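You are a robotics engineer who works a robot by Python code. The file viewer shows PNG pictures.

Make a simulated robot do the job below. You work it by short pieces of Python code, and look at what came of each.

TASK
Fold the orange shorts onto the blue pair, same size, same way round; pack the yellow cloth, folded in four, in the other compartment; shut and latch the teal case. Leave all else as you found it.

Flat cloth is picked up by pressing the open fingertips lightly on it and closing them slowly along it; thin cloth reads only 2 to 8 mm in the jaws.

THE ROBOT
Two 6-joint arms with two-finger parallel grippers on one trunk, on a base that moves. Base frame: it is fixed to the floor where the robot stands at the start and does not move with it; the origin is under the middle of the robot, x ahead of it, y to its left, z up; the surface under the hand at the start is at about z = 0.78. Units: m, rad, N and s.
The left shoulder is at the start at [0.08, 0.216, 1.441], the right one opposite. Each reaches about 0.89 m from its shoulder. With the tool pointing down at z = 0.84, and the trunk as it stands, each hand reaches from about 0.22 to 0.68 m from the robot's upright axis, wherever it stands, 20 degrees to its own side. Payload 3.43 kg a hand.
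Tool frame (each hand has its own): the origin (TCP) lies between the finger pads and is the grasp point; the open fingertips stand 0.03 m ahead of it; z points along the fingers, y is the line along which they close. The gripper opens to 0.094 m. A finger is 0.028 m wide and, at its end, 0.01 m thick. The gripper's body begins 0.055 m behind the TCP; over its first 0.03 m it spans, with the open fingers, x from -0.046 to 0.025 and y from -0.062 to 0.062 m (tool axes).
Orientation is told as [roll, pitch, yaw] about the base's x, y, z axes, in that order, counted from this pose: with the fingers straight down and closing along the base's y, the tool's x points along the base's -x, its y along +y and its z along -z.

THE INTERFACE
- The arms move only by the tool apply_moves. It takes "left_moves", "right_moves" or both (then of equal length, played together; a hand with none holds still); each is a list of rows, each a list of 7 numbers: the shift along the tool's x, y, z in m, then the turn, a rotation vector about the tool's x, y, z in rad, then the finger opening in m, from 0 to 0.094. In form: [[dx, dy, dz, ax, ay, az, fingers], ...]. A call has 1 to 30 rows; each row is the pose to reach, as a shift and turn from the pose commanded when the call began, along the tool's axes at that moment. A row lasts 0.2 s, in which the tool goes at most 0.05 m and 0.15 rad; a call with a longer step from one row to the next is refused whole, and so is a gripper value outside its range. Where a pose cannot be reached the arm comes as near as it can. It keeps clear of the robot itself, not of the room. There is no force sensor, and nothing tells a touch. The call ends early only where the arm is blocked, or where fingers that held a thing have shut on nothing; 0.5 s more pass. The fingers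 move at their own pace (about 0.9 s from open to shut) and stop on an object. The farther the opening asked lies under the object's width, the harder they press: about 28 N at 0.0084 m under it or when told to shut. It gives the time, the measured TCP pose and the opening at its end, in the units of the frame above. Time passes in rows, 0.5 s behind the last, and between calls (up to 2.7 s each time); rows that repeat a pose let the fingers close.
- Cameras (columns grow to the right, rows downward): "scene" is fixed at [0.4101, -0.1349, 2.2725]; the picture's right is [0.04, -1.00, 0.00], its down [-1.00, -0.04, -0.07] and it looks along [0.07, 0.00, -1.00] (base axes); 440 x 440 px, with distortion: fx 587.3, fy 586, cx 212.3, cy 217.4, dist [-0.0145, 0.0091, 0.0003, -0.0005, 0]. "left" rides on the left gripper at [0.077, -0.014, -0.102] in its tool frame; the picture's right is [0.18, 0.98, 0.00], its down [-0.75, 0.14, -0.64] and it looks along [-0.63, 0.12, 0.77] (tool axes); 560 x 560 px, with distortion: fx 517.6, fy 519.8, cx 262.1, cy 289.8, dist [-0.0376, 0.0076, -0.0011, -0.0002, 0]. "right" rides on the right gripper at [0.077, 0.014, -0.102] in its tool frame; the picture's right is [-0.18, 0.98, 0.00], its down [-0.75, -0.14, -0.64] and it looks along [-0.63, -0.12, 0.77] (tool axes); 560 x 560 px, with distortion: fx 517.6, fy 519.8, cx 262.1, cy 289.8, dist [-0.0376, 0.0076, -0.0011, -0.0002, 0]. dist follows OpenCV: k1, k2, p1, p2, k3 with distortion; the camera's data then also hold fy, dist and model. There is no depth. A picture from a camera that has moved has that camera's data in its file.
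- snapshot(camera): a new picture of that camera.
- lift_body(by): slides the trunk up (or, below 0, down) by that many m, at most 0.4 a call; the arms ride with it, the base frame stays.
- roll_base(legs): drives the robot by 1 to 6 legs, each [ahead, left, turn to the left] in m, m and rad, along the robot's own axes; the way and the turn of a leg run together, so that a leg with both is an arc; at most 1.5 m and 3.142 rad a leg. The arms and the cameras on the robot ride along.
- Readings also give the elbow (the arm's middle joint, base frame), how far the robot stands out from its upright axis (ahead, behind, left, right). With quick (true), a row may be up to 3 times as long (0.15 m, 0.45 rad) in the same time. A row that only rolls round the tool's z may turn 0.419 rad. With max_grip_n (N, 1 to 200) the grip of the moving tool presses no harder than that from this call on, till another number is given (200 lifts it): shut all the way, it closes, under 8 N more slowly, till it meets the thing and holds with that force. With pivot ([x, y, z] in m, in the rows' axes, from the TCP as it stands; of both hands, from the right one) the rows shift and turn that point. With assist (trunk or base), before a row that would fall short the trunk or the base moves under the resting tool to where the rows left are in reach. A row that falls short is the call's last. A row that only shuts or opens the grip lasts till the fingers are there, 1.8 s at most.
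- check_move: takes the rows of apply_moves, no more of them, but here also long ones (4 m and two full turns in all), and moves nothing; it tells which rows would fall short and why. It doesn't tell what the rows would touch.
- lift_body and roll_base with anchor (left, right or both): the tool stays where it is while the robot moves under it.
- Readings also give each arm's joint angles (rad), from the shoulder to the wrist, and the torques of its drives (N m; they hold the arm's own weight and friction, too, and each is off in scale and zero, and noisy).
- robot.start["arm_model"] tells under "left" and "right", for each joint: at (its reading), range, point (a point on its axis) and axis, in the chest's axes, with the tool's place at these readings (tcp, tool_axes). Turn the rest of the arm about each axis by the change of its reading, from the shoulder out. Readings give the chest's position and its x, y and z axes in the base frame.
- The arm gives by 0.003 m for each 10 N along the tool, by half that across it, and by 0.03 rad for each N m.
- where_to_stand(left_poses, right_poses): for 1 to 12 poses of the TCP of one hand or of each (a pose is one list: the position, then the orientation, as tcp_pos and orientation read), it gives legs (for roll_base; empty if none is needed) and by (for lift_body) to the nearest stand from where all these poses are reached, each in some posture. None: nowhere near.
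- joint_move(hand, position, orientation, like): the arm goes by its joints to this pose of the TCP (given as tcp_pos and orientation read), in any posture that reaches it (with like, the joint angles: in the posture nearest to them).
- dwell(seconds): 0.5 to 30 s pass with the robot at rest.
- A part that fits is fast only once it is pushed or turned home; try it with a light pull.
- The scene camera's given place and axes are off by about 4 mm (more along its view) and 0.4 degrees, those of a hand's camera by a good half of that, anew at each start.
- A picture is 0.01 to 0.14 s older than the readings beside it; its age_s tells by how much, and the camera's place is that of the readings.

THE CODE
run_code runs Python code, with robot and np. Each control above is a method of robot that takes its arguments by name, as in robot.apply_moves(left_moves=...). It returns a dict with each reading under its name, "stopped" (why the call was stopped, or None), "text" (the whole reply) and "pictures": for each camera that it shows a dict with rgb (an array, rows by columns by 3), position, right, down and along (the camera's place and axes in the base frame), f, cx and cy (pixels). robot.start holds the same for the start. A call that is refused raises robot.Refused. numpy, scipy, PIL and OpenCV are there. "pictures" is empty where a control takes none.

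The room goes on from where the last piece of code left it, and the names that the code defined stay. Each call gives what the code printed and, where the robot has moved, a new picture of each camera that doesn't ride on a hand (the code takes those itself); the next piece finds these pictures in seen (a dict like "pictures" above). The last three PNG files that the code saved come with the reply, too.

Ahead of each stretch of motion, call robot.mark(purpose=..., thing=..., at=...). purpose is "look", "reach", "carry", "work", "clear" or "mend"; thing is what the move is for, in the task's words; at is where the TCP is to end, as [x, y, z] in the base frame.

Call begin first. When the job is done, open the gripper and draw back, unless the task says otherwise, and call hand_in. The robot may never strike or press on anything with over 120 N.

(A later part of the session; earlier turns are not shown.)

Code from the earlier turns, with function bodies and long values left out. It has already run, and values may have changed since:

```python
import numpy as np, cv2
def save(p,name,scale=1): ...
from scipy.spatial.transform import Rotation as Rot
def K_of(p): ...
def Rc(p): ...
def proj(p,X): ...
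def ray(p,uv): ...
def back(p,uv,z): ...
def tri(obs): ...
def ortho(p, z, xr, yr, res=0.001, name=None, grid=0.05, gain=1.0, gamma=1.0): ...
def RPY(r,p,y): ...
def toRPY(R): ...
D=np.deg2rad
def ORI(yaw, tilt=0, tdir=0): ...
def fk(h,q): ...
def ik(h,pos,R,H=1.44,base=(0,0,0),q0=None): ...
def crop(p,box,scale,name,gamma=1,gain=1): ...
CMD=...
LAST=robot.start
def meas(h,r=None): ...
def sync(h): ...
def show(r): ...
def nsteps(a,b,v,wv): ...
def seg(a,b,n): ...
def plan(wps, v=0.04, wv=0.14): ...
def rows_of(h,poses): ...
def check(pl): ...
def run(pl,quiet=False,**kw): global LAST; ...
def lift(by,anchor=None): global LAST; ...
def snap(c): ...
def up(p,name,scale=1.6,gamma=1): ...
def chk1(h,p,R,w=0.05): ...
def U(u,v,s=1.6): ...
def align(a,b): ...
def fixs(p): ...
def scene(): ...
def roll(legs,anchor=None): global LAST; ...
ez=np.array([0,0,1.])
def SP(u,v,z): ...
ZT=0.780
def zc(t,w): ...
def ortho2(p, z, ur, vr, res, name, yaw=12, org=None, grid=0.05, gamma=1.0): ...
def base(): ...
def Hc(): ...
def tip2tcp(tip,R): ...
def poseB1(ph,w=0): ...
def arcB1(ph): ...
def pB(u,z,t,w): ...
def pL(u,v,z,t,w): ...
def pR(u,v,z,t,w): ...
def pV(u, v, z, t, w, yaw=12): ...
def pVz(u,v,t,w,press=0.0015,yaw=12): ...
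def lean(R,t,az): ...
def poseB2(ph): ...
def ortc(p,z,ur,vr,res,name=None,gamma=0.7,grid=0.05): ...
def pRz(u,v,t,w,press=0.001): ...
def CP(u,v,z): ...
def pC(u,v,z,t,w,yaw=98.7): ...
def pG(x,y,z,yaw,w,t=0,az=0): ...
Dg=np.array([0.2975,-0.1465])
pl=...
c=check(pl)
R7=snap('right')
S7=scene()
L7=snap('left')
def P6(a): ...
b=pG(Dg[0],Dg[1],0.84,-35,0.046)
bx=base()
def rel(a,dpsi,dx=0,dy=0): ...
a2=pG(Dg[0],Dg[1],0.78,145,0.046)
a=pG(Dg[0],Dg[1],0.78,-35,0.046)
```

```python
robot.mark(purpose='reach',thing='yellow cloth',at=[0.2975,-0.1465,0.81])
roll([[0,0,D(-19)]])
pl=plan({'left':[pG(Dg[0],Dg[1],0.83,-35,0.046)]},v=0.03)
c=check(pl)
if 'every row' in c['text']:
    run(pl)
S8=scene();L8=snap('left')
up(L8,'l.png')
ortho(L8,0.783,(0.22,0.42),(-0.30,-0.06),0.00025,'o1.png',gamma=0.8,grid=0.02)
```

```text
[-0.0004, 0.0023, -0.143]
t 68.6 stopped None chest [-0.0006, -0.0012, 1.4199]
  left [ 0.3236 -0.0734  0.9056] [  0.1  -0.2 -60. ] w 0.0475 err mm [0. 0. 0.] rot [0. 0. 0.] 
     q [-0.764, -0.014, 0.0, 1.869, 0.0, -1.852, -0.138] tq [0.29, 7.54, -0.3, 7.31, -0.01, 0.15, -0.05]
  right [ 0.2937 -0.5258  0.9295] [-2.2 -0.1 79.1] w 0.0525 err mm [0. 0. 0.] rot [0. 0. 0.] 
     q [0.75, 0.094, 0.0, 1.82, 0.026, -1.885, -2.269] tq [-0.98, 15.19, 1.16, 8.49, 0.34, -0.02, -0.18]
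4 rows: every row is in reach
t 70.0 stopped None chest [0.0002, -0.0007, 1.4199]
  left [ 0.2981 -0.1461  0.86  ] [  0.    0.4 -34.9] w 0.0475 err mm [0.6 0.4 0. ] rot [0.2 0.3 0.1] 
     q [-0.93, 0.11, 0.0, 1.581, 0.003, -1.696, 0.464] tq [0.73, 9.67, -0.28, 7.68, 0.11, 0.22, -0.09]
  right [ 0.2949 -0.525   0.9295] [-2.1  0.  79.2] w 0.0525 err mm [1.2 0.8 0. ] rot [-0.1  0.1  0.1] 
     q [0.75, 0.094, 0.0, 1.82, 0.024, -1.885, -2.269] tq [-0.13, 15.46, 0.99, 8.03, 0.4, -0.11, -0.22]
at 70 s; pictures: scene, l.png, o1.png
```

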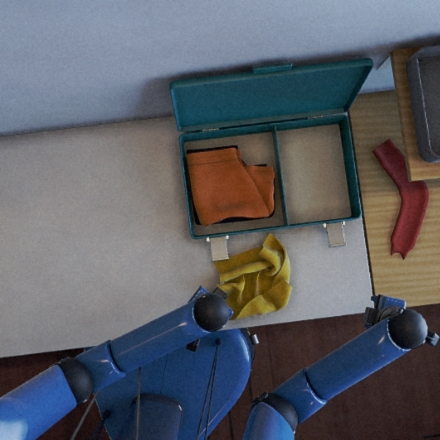

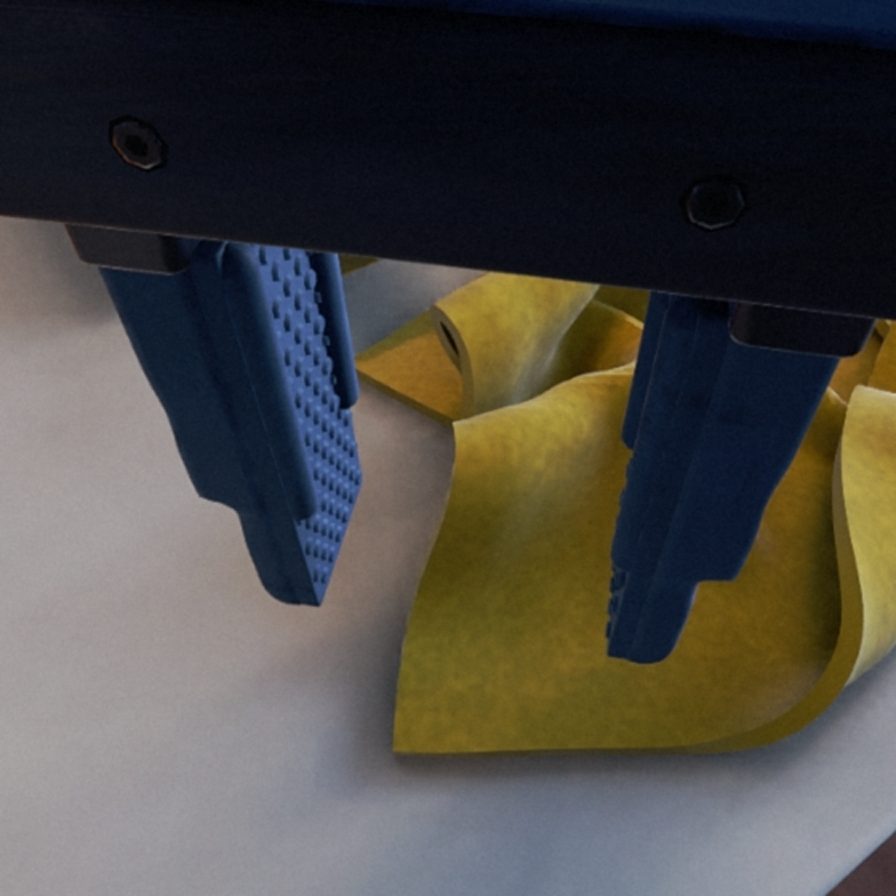

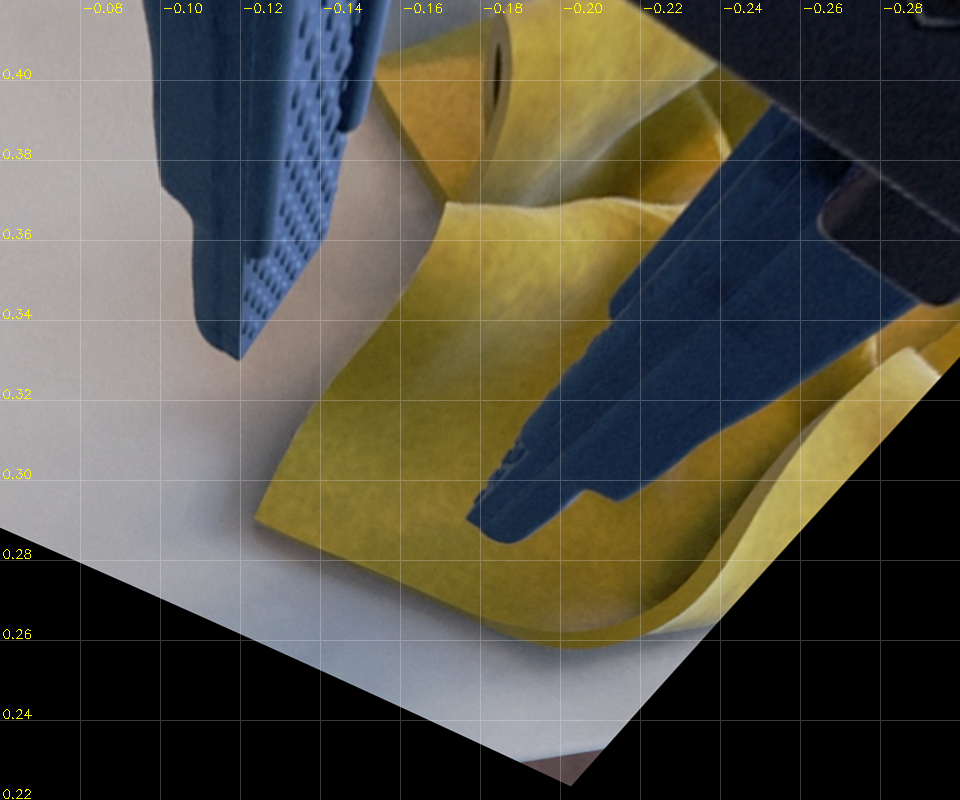

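```python
def pinch(edge,az_in,yaw,depth=0.034,gap=0.007,thick=0.003,wend=0.008,tmax=8,n=7,press=0.0012):
    # edge: point of the cloth's edge; az_in: direction into the cloth; the inner finger stays where it lands
    d=np.array([np.cos(D(az_in)),np.sin(D(az_in))]);pin=np.array(edge)+d*depth;w0=depth+gap;out=[]
    def ps(w,dz):
        we=max(w,wend);t=min(tmax,np.rad2deg(np.arcsin(thick/(we+0.005))))
        R=ORI(yaw,t,az_in);c=pin-d*we/2*np.cos(D(t))
        p=tip2tcp((c[0],c[1],ZT),R);p[2]=zc(t,we)+dz
        return (p,R,w)
    out=[ps(w0,0.014),ps(w0,-press)+(2,)]
    for w in np.linspace(w0,0,n+1)[1:]: out.append(ps(w,-press if w>0.015 else 0.001))
    out+= [out[-1],out[-1]]
    return out
pl=plan({'left':pinch((0.305,-0.132),243,-27)},v=0.025)
c=check(pl)
if 'every row' in c['text']:
    robot.mark(purpose='reach',thing='yellow cloth',at=list(pl['left'][-1][0]))
    run(pl,max_grip_n=16)
S8=scene();L8=snap('left')
up(L8,'l.png')
```

```text
13 rows: every row is in reach
t 72.9 stopped None chest [-0.0004, -0.0003, 1.4199]
  left [ 0.2937 -0.1547  0.813 ] [ -8.4  -0.2 -26.9] w 0.0057 err mm [0.4 0.3 1.3] rot [-0.5 -0.   0.1] 
     q [-0.888, 0.084, 0.0, 1.457, 0.124, -1.461, 0.555] tq [0.24, 8.27, -0.25, 5.95, -0.07, 0.02, 0.04]
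  right [ 0.2944 -0.5249  0.9298] [-2.1  0.1 79.2] w 0.0525 err mm [0.7 0.9 0.3] rot [-0.2  0.1  0.1] 
     q [0.75, 0.094, 0.0, 1.82, 0.024, -1.885, -2.269] tq [-0.15, 15.24, 1.36, 8.44, 0.33, -0.1, -0.18]
at 73 s; pictures: scene, l.png
```

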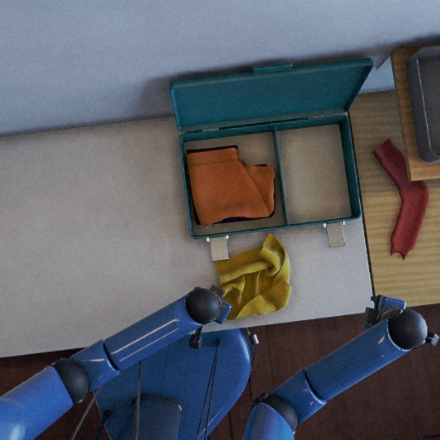

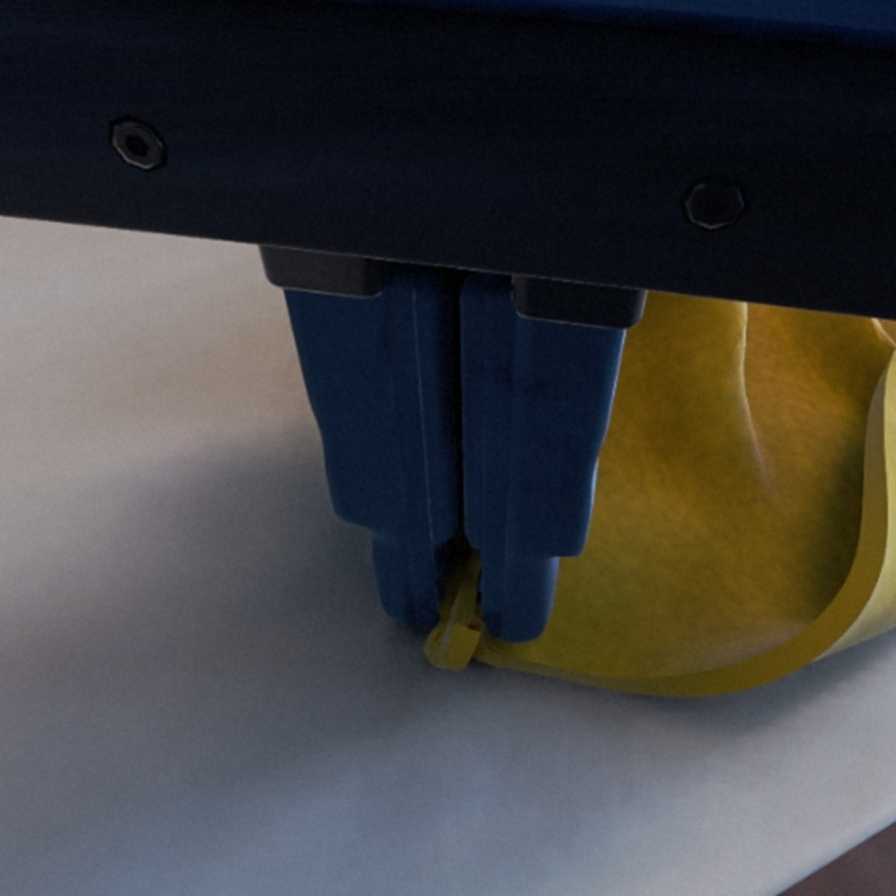

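```python
robot.mark(purpose='carry',thing='yellow cloth',at=[0.33,0.30,0.85])
run(plan({'left':[pG(0.292,-0.14,0.805,-40,0,4,243)]},v=0.02),quiet=True)
roll([[0,0,D(19)]])
CMD['left'][2]=0
pl=plan({'left':[pG(0.325,0.05,0.815,-45,0),pG(0.325,0.16,0.815,-62,0),pG(0.33,0.30,0.815,-70,0)]},v=0.025)
c=check(pl)
if 'every row' in c['text']:
    run(pl)
S8=scene();L8=snap('left')
up(L8,'l.png')
ortho(S8,0.79,(0.15,0.6),(-0.25,0.4),0.0005,'o1.png',gamma=0.8)
```

```text
[0.0016, 0.0021, 0.181]
t 75.7 stopped None chest [0.0003, 0.0002, 1.4199]
  left [ 0.3217 -0.0361  0.835 ] [ -4.1  -0.7 -21.2] w 0.0055 err mm [0. 0. 0.] rot [0. 0. 0.] 
     q [-0.897, 0.058, 0.0, 1.564, 0.063, -1.585, 0.349] tq [0.55, 9.7, -0.3, 7.21, 0.11, 0.24, -0.02]
  right [ 0.4465 -0.4035  0.9298] [-2.1  0.1 97.8] w 0.0525 err mm [0. 0. 0.] rot [0. 0. 0.] 
     q [0.75, 0.094, 0.0, 1.82, 0.024, -1.887, -2.269] tq [-0.41, 14.77, 1.27, 8.4, 0.34, -0.03, -0.19]
15 rows: every row is in reach
t 79.3 stopped None chest [0.0004, -0.0001, 1.4199]
  left [0.3301 0.3    0.8448] [  0.1  -0.1 -69.6] w 0.0056 err mm [ 0.1  0.  -0.2] rot [-0.1 -0.1  0.4] 
     q [0.072, -0.161, 0.0, 1.827, 0.002, -1.665, -1.466] tq [-0.28, 5.13, -0.2, 7.73, -0.12, 0.23, -0.06]
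  right [ 0.4465 -0.4037  0.9297] [-2.1  0.1 97.8] w 0.0525 err mm [ 0.  -0.2 -0.1] rot [0. 0. 0.] 
     q [0.75, 0.094, 0.0, 1.82, 0.024, -1.885, -2.269] tq [-0.6, 15.0, 1.3, 8.29, 0.32, -0.13, -0.18]
at 79 s; pictures: scene, l.png, o1.png
```

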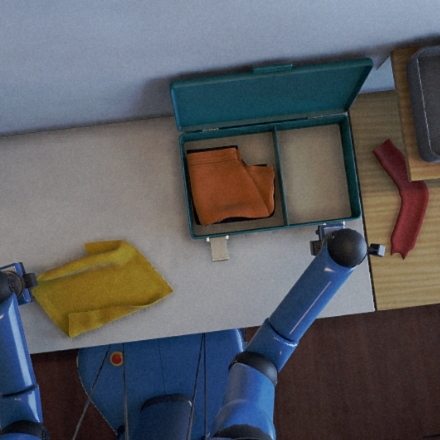

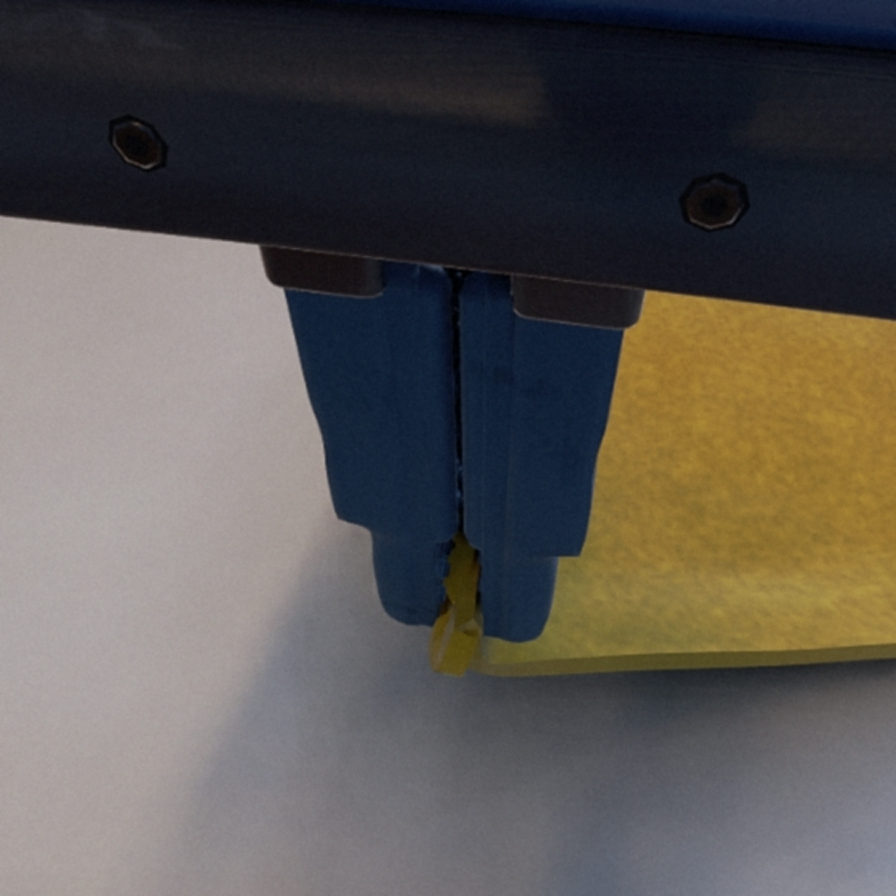

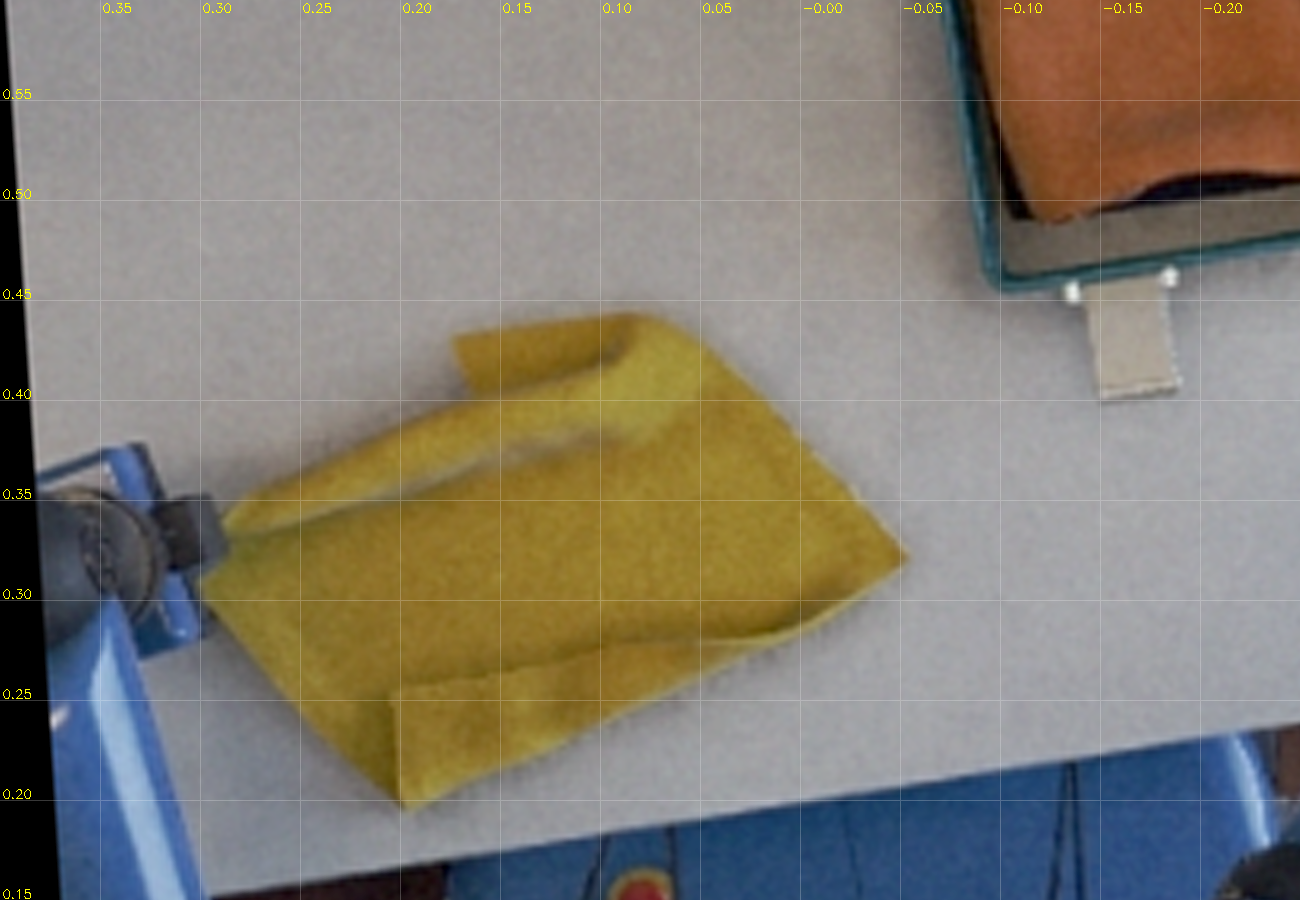

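```python
pA=pinch((0.4165,0.170),285,195)
pl=plan({'right':[((0.40,-0.25,0.925),ORI(120),0.05),((0.39,-0.05,0.91),ORI(155),0.045),((0.41,0.10,0.885),ORI(183),0.041),(pA[0][0]+ez*0.04,pA[0][1],0.041)]},v=0.045)
c=check(pl)
print(chk1('right',pA[1][0],pA[1][1]))
if 'every row' in c['text']:
    robot.mark(purpose='reach',thing='yellow cloth',at=list(pA[1][0]))
    run(pl)
S8=scene();R8=snap('right')
up(R8,'r.png')
ortho(R8,0.783,(0.32,0.50),(0.03,0.27),0.00025,'o1.png',gamma=0.8,grid=0.02)
```

```text
15 rows: every row is in reach
every row is in reach
t 82.8 stopped None chest [0.0001, -0.0006, 1.4199]
  left [0.3301 0.2997 0.8457] [  0.1  -0.1 -70. ] w 0.0056 err mm [ 0.1 -0.3  0.7] rot [-0.1 -0.1 -0. ] 
     q [0.072, -0.161, 0.0, 1.829, 0.002, -1.667, -1.471] tq [0.1, 5.76, -0.27, 7.43, -0.1, 0.16, -0.11]
  right [0.4194 0.1585 0.8665] [   3.6   -0.3 -165. ] w 0.0425 err mm [-0.1 -0.3  1. ] rot [ 0.1  0.3 -0. ] 
     q [-0.71, 0.344, 0.0, 1.281, -0.049, -1.665, -2.519] tq [0.38, 20.51, 1.26, 8.76, 0.31, -0.1, -0.15]
at 83 s; pictures: scene, r.png, o1.png
```

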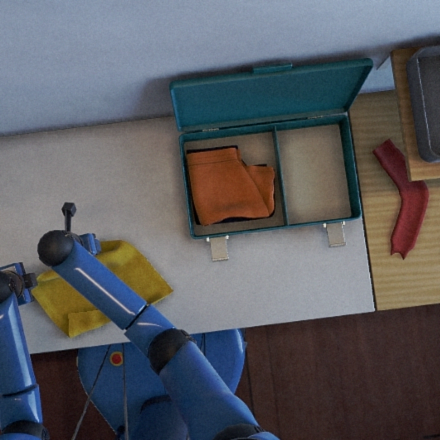

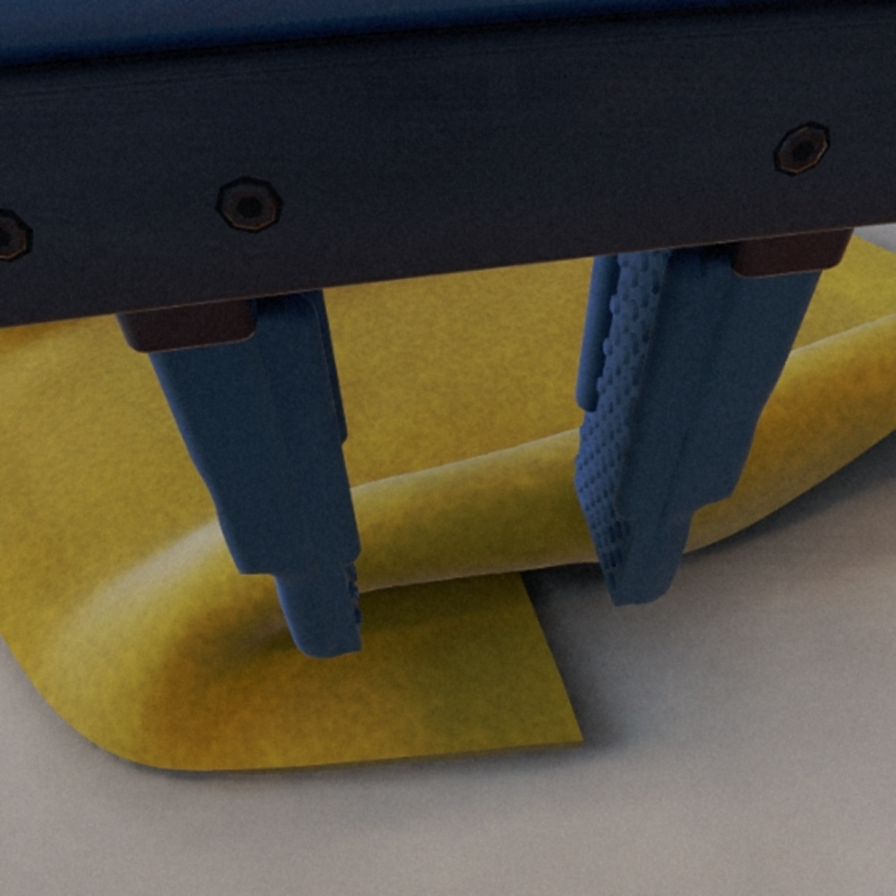

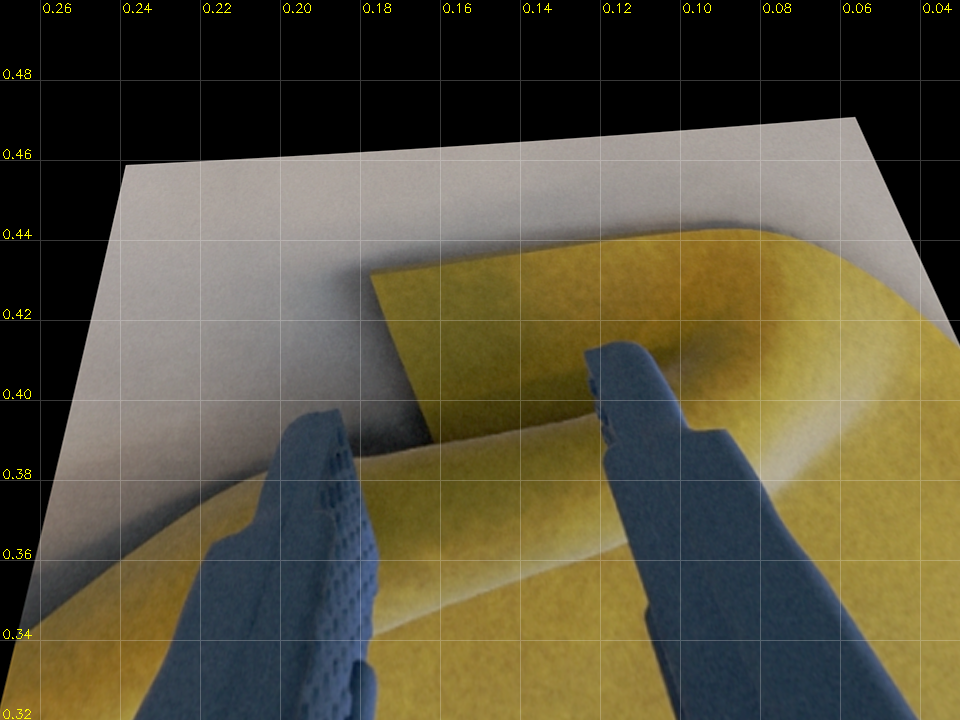

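```python
pl=plan({'right':pinch((0.4165,0.171),288,198,depth=0.033,gap=0.008)},v=0.025)
c=check(pl)
if 'every row' in c['text']:
    robot.mark(purpose='reach',thing='yellow cloth',at=list(pl['right'][-1][0]))
    run(pl,max_grip_n=16)
S8=scene();R8=snap('right')
up(R8,'r.png')
```

```text
13 rows: every row is in reach
t 86.3 stopped None chest [0.0, -0.0001, 1.42]
  left [0.3296 0.2998 0.8453] [  0.1  -0.1 -70. ] w 0.0056 err mm [-0.4 -0.2  0.3] rot [-0.1 -0.1 -0. ] 
     q [0.072, -0.161, 0.0, 1.829, 0.002, -1.667, -1.471] tq [0.25, 5.51, -0.21, 7.37, -0.03, 0.13, -0.12]
  right [0.4249 0.1469 0.8127] [   7.7   -0.2 -161.9] w 0.0049 err mm [ 0.7 -0.5  1. ] rot [0.2 0.3 0.1] 
     q [-0.712, 0.377, 0.0, 1.054, -0.112, -1.508, -2.555] tq [-0.37, 20.46, 1.15, 7.11, 0.27, -0.01, -0.17]
at 86 s; pictures: scene, r.png
```

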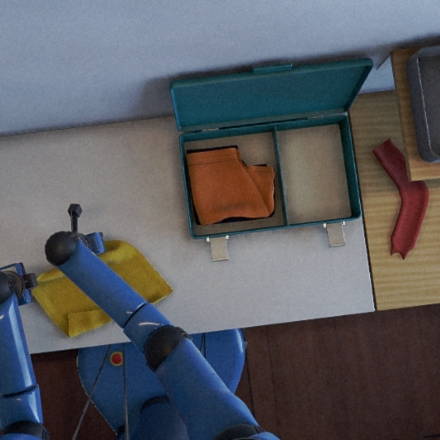

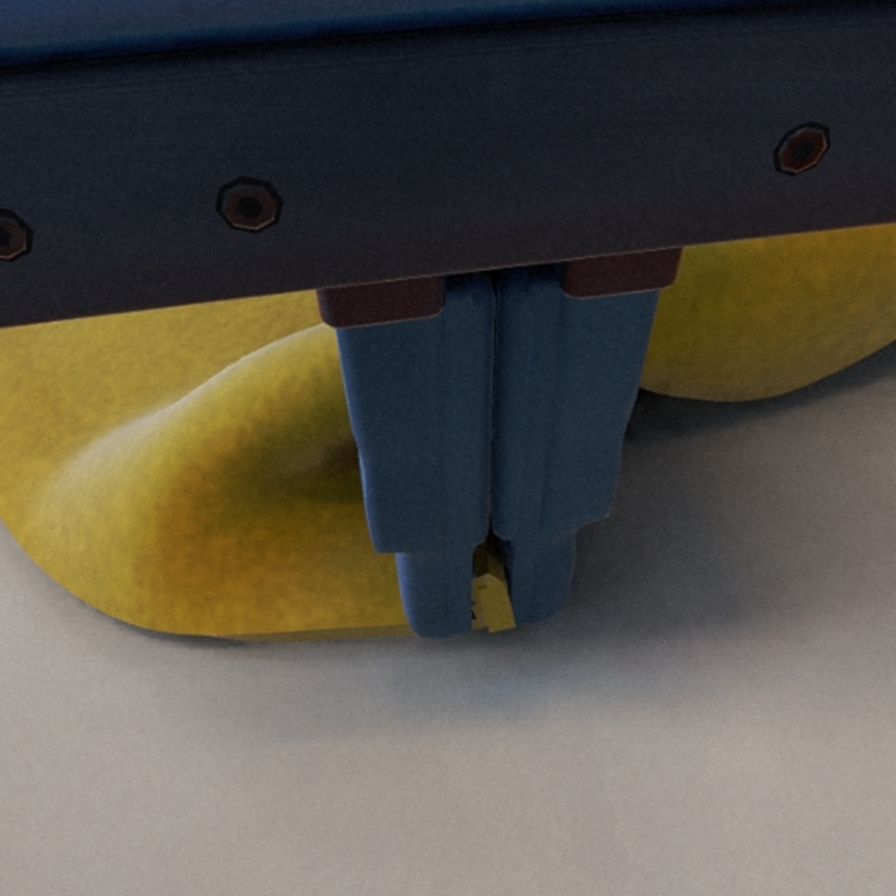

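```python
def pY(u,v,z,yaw,t,w=0): R=ORI(yaw,t,12);return (tip2tcp(SP(u,v,z),R),R,w)
pl=plan({'left':[pG(0.345,0.30,0.85,-68,0),pY(0.15,0.12,0.91,-72,6),pY(0.21,0.118,0.98,-76,14),pY(0.29,0.118,1.06,-78,18)],
         'right':[pG(0.43,0.125,0.83,178,0),pY(0.18,-0.09,0.90,142,6),pY(0.215,-0.113,0.98,114,14),pY(0.29,-0.118,1.06,102,18)]},v=0.028)
c=check(pl)
print([round(float(np.linalg.norm(a[0]-b[0])),3) for a,b in zip(pl['left'],pl['right'])])
if 'every row' in c['text']:
    robot.mark(purpose='work',thing='yellow cloth',at=list(pl['left'][-1][0]))
    run(pl)
S8=scene();R8=snap('right');L8=snap('left')
up(R8,'r.png');up(L8,'l.png')
crop(S8,(0,100,280,300),4.5,'o1.png',0.8)
```

```text
16 rows: every row is in reach
[0.186, 0.191, 0.196, 0.199, 0.202, 0.205, 0.209, 0.212, 0.217, 0.221, 0.226, 0.231, 0.232, 0.234, 0.235, 0.236]
t 90.0 stopped None chest [0.0015, 0.0004, 1.4199]
  left [0.5219 0.3222 1.0891] [ 18.1   0.1 -78.2] w 0.0056 err mm [ 0.8 -0.6  0.6] rot [ 0.1 -0.1 -0.2] 
     q [0.016, 0.375, 0.0, 1.941, -0.005, -1.998, -1.562] tq [1.35, 13.86, -0.32, 6.43, -0.29, 0.6, -0.13]
  right [0.572  0.0918 1.0878] [-18.   -0.2 102.1] w 0.0049 err mm [ 1.9 -0.1 -0.7] rot [0.2 0.1 0.1] 
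     q [-0.435, 0.496, 0.0, 1.733, -0.127, -1.932, -1.23] tq [0.61, 23.95, 0.94, 8.22, -0.09, 0.31, -0.08]
at 90 s; pictures: scene, r.png, l.png, o1.png
```

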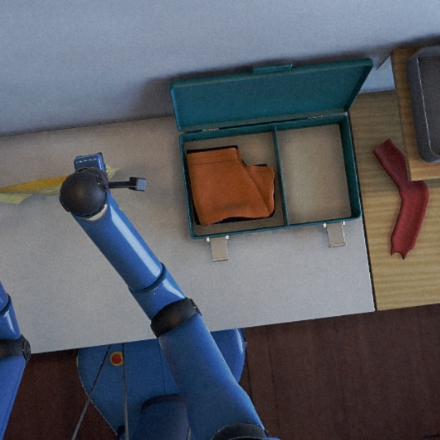

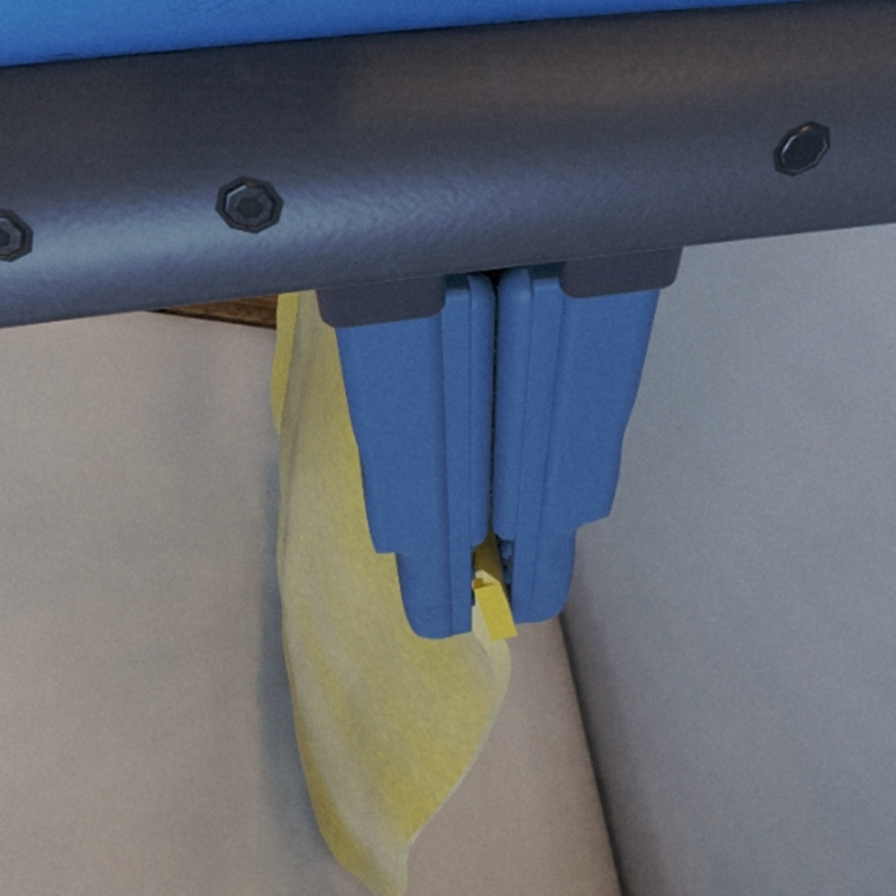

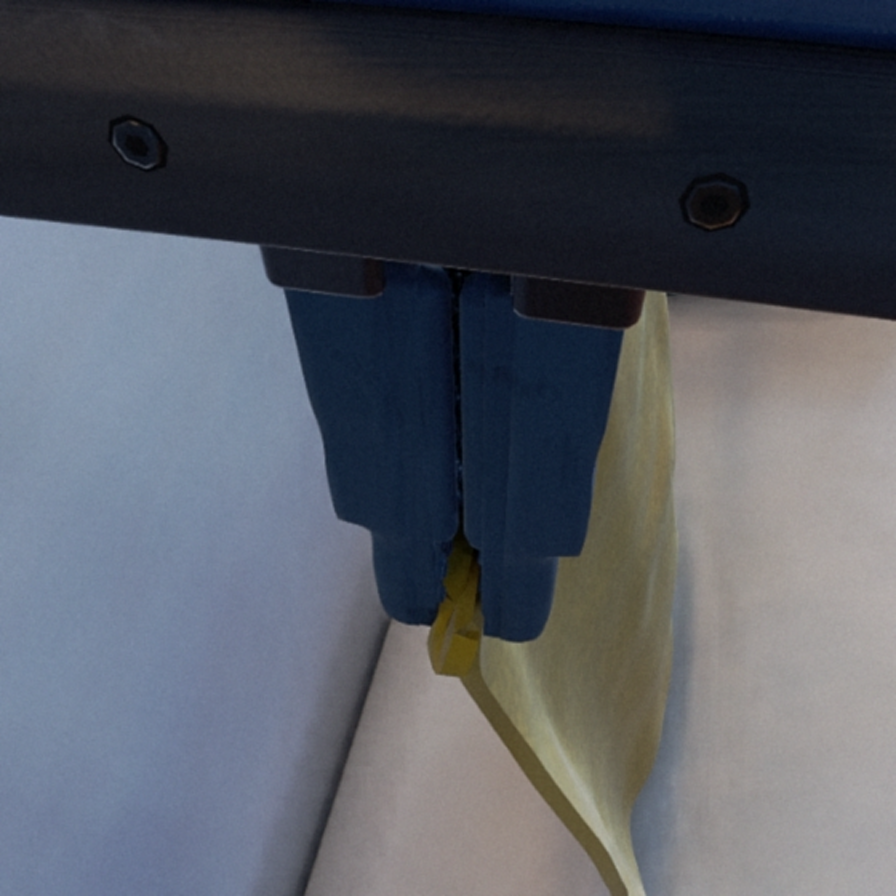

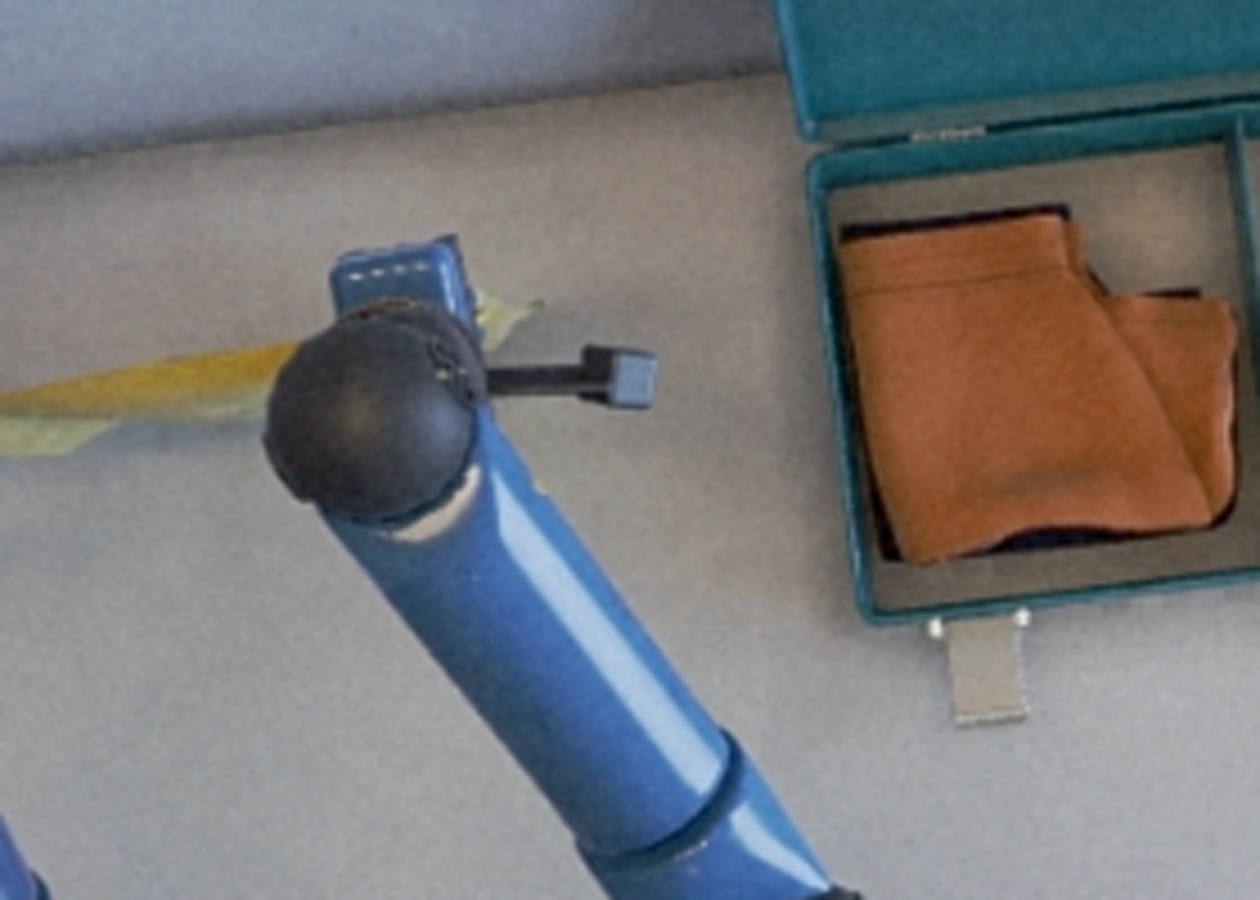

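```python
def both(u,z,t,hv=0.122,w=0): return pY(u,hv,z,-78,t,w),pY(u,-hv,z,102,t,w)
ps=[both(0.29,1.042,18,0.12),both(0.26,1.02,20,0.121),both(0.21,0.985,22),both(0.14,0.92,25),both(0.08,0.86,27),both(0.045,0.83,25)]
pl=plan({'left':[p[0] for p in ps],'right':[p[1] for p in ps]},v=0.025)
c=check(pl)
if 'every row' in c['text']:
    robot.mark(purpose='work',thing='yellow cloth',at=list(pl['left'][-1][0]))
    run(pl)
S8=scene();R8=snap('right');L8=snap('left')
up(R8,'r.png');up(L8,'l.png')
ortho2(S8,0.783,(-0.1,0.4),(-0.3,0.3),0.0006,'o1.png',gamma=0.8)
```

```text
16 rows: every row is in reach
t 96.3 stopped None chest [-0.0004, -0.0003, 1.42]
  left [0.2767 0.2736 0.8569] [ 25.2  -0.1 -78.3] w 0.0056 err mm [-0.5 -1.5 -0.3] rot [-0.1 -0.2 -0.3] 
     q [0.017, -0.562, 0.0, 2.087, 0.0, -1.086, -1.564] tq [1.68, -0.72, -0.26, 7.92, -1.1, 0.56, -0.1]
  right [0.3278 0.0374 0.8581] [-25.3  -0.1 102.2] w 0.0049 err mm [-0.2  1.   0.9] rot [ 0.2 -0.3  0.2] 
     q [-0.867, -0.291, 0.0, 1.92, -0.33, -1.332, -0.707] tq [1.77, 3.14, 1.18, 8.06, -0.74, -0.91, -0.21]
at 96 s; pictures: scene, r.png, l.png, o1.png
```

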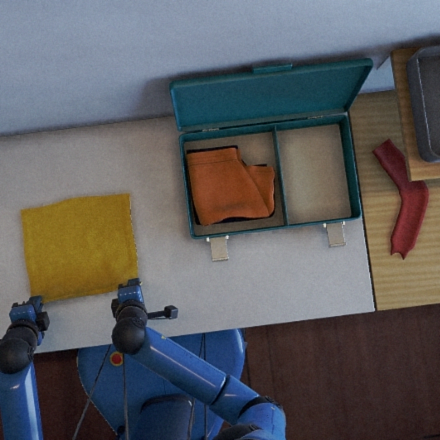

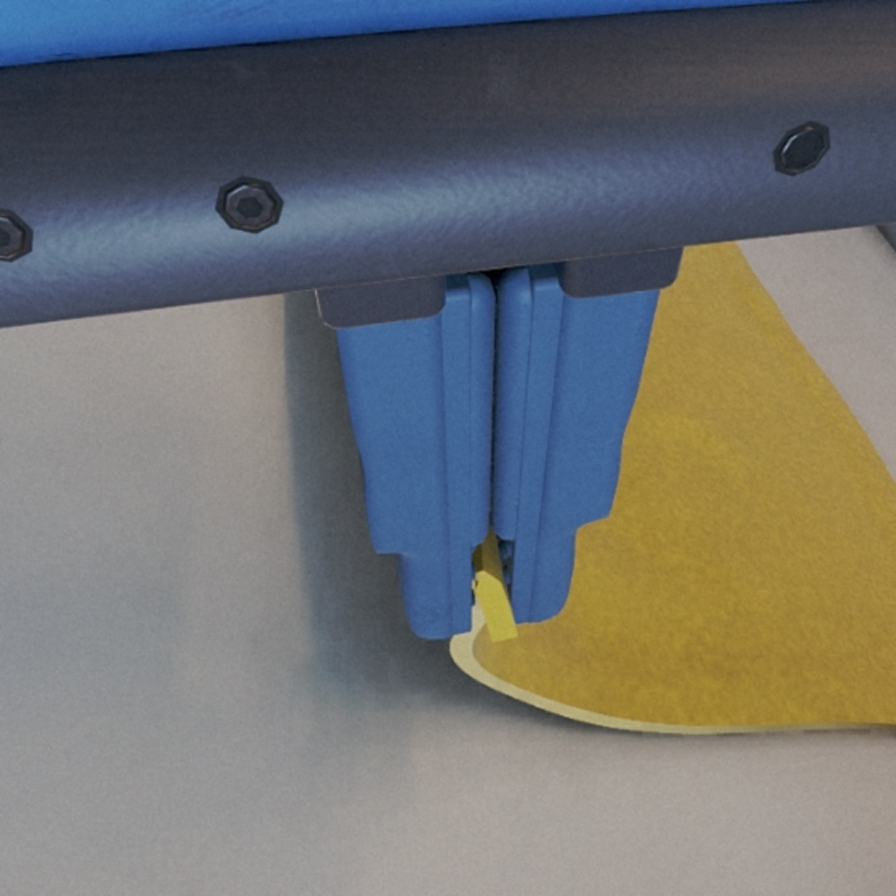

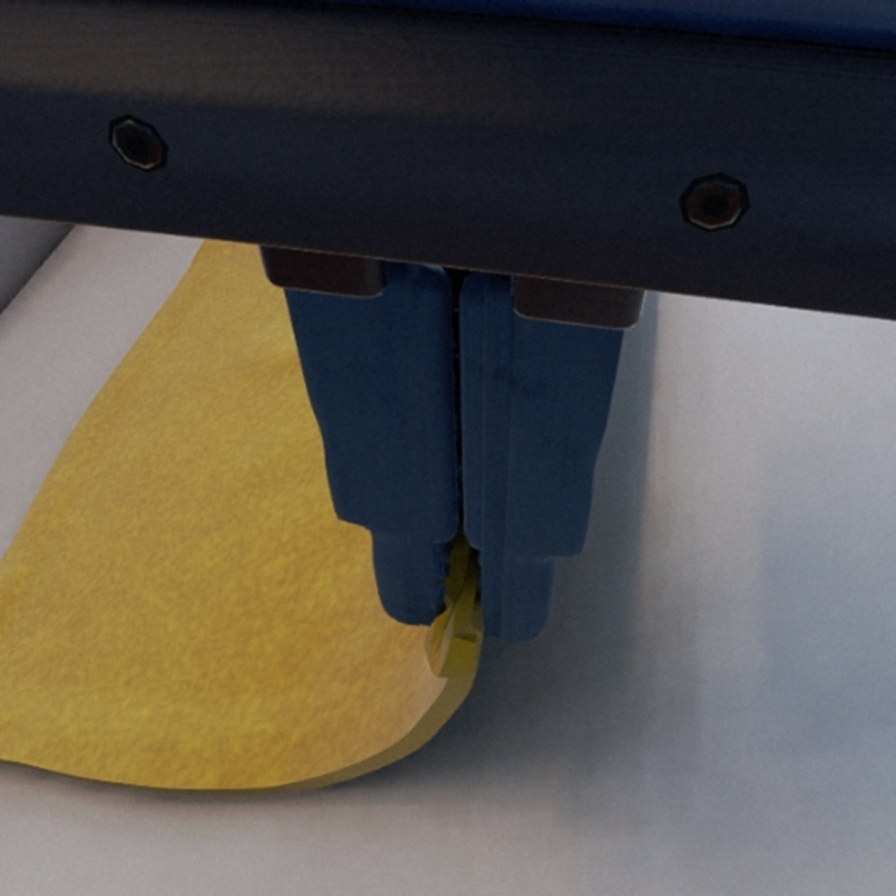

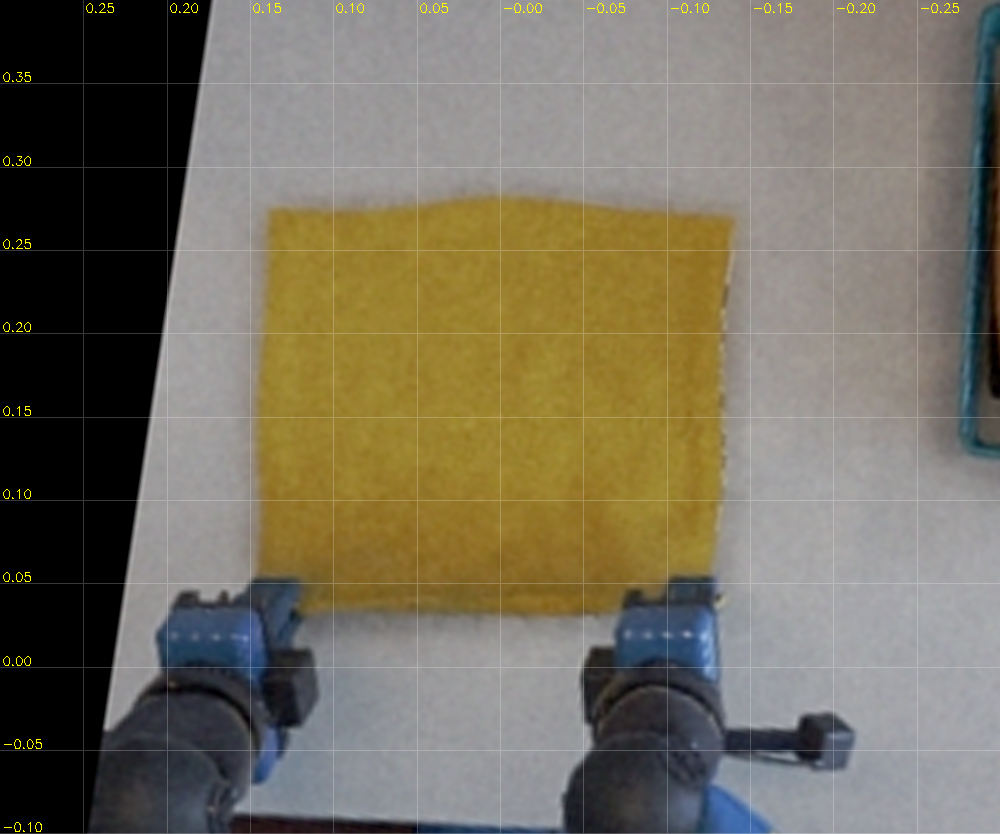

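```python
def both(u,z,t,hv=0.1205,w=0,c=-0.002): return pY(u,c+hv,z,-78,t,w),pY(u,c-hv,z,102,t,w)
ps=[both(0.09,0.86,17),both(0.14,0.875,7),both(0.19,0.857,-2),both(0.225,0.822,-9),both(0.240,0.797,-12)]
pl=plan({'left':[p[0] for p in ps],'right':[p[1] for p in ps]},v=0.022)
c=check(pl)
if 'every row' in c['text']:
    robot.mark(purpose='work',thing='yellow cloth',at=list(pl['left'][-1][0]))
    run(pl)
S8=scene();R8=snap('right');L8=snap('left')
up(R8,'r.png');up(L8,'l.png')
ortho2(S8,0.786,(-0.1,0.4),(-0.3,0.3),0.0006,'o1.png',gamma=0.8)
```

```text
14 rows: every row is in reach
t 99.6 stopped None chest [0.0011, 0.0004, 1.4199]
  left [0.487  0.3154 0.8265] [-11.8   0.  -78.2] w 0.0055 err mm [-0.2 -0.7  0.2] rot [ 0.  -0.2 -0.2] 
     q [0.017, 0.436, 0.0, 0.998, 0.002, -1.641, -1.562] tq [2.0, 14.53, -0.23, 6.45, -0.69, -0.24, -0.08]
  right [0.5385 0.0812 0.8263] [ 11.9  -0.2 102. ] w 0.0049 err mm [ 1.2  0.8 -0. ] rot [ 0.2 -0.  -0. ] 
     q [-0.377, 0.658, 0.0, 0.616, 0.073, -1.468, -1.239] tq [1.21, 24.73, 1.09, 7.03, -0.4, -0.95, -0.1]
at 100 s; pictures: scene, r.png, l.png, o1.png
```

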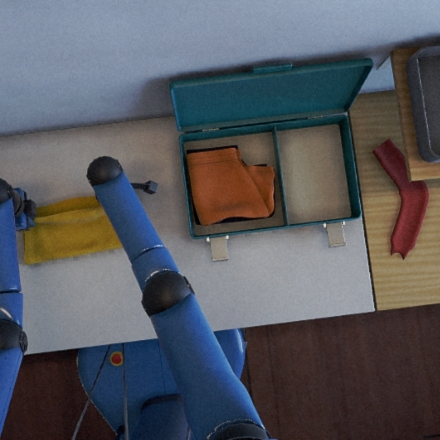

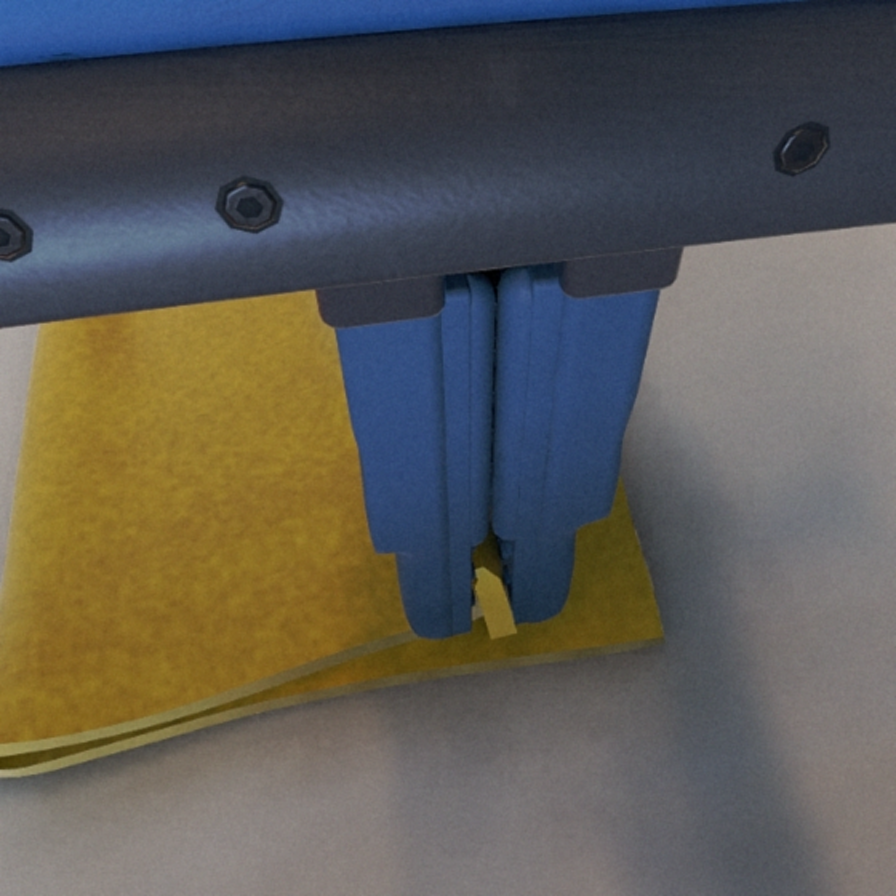

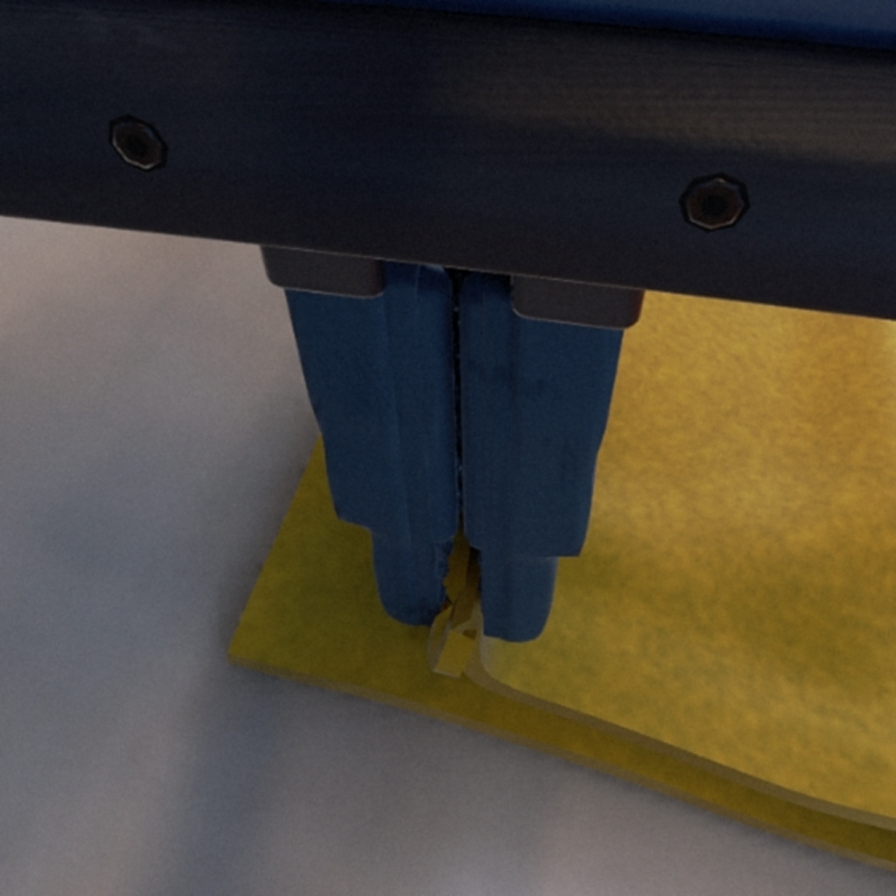

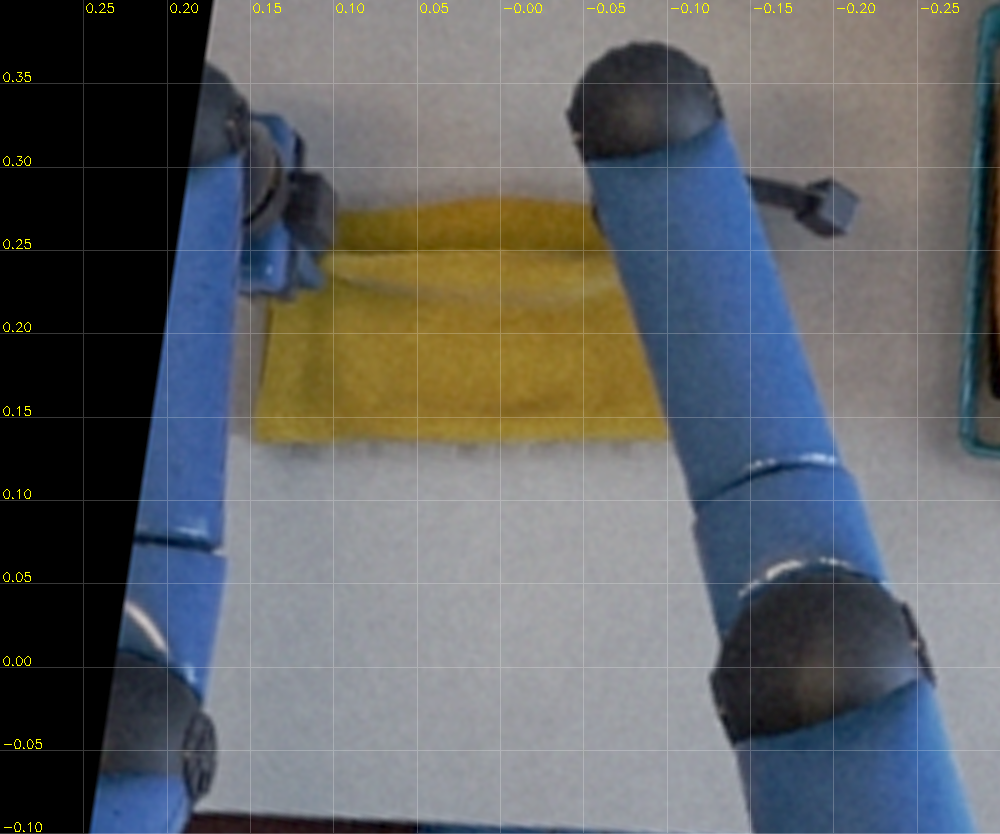

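```python
ps=[both(0.243,0.796,-9,w=0.016),both(0.250,0.795,-5,w=0.032),both(0.257,0.795,-1,w=0.046),both(0.258,0.795,0,w=0.046),both(0.272,0.794,2,w=0.046),both(0.288,0.794,3,w=0.046),both(0.292,0.83,3,w=0.046)]
pl=plan({'left':[p[0] for p in ps],'right':[p[1] for p in ps]},v=0.02)
c=check(pl)
if 'every row' in c['text']:
    robot.mark(purpose='clear',thing='yellow cloth',at=list(pl['left'][-1][0]))
    run(pl)
S8=scene();R8=snap('right');L8=snap('left')
up(R8,'r.png');up(L8,'l.png')
ortho2(S8,0.786,(-0.1,0.4),(-0.3,0.3),0.0006,'o1.png',gamma=0.8)
```

```text
8 rows: every row is in reach
t 101.6 stopped None chest [-0.0, -0.0002, 1.4199]
  left [0.5301 0.3247 0.8603] [  2.9  -0.1 -78.2] w 0.0455 err mm [-0.3 -0.6  0.3] rot [-0.1  0.1 -0.2] 
     q [0.019, 0.387, 0.0, 1.194, 0.002, -1.532, -1.564] tq [0.1, 15.37, -0.29, 7.2, -0.02, 0.29, -0.02]
  right [0.5804 0.0888 0.8603] [ -3.1   0.2 102. ] w 0.0458 err mm [-0.2 -0.8  0.3] rot [-0.1 -0.1 -0. ] 
     q [-0.384, 0.553, 0.0, 0.925, -0.021, -1.429, -1.215] tq [-0.59, 25.82, 1.07, 7.99, 0.28, 0.02, -0.14]
at 102 s; pictures: scene, r.png, l.png, o1.png
```

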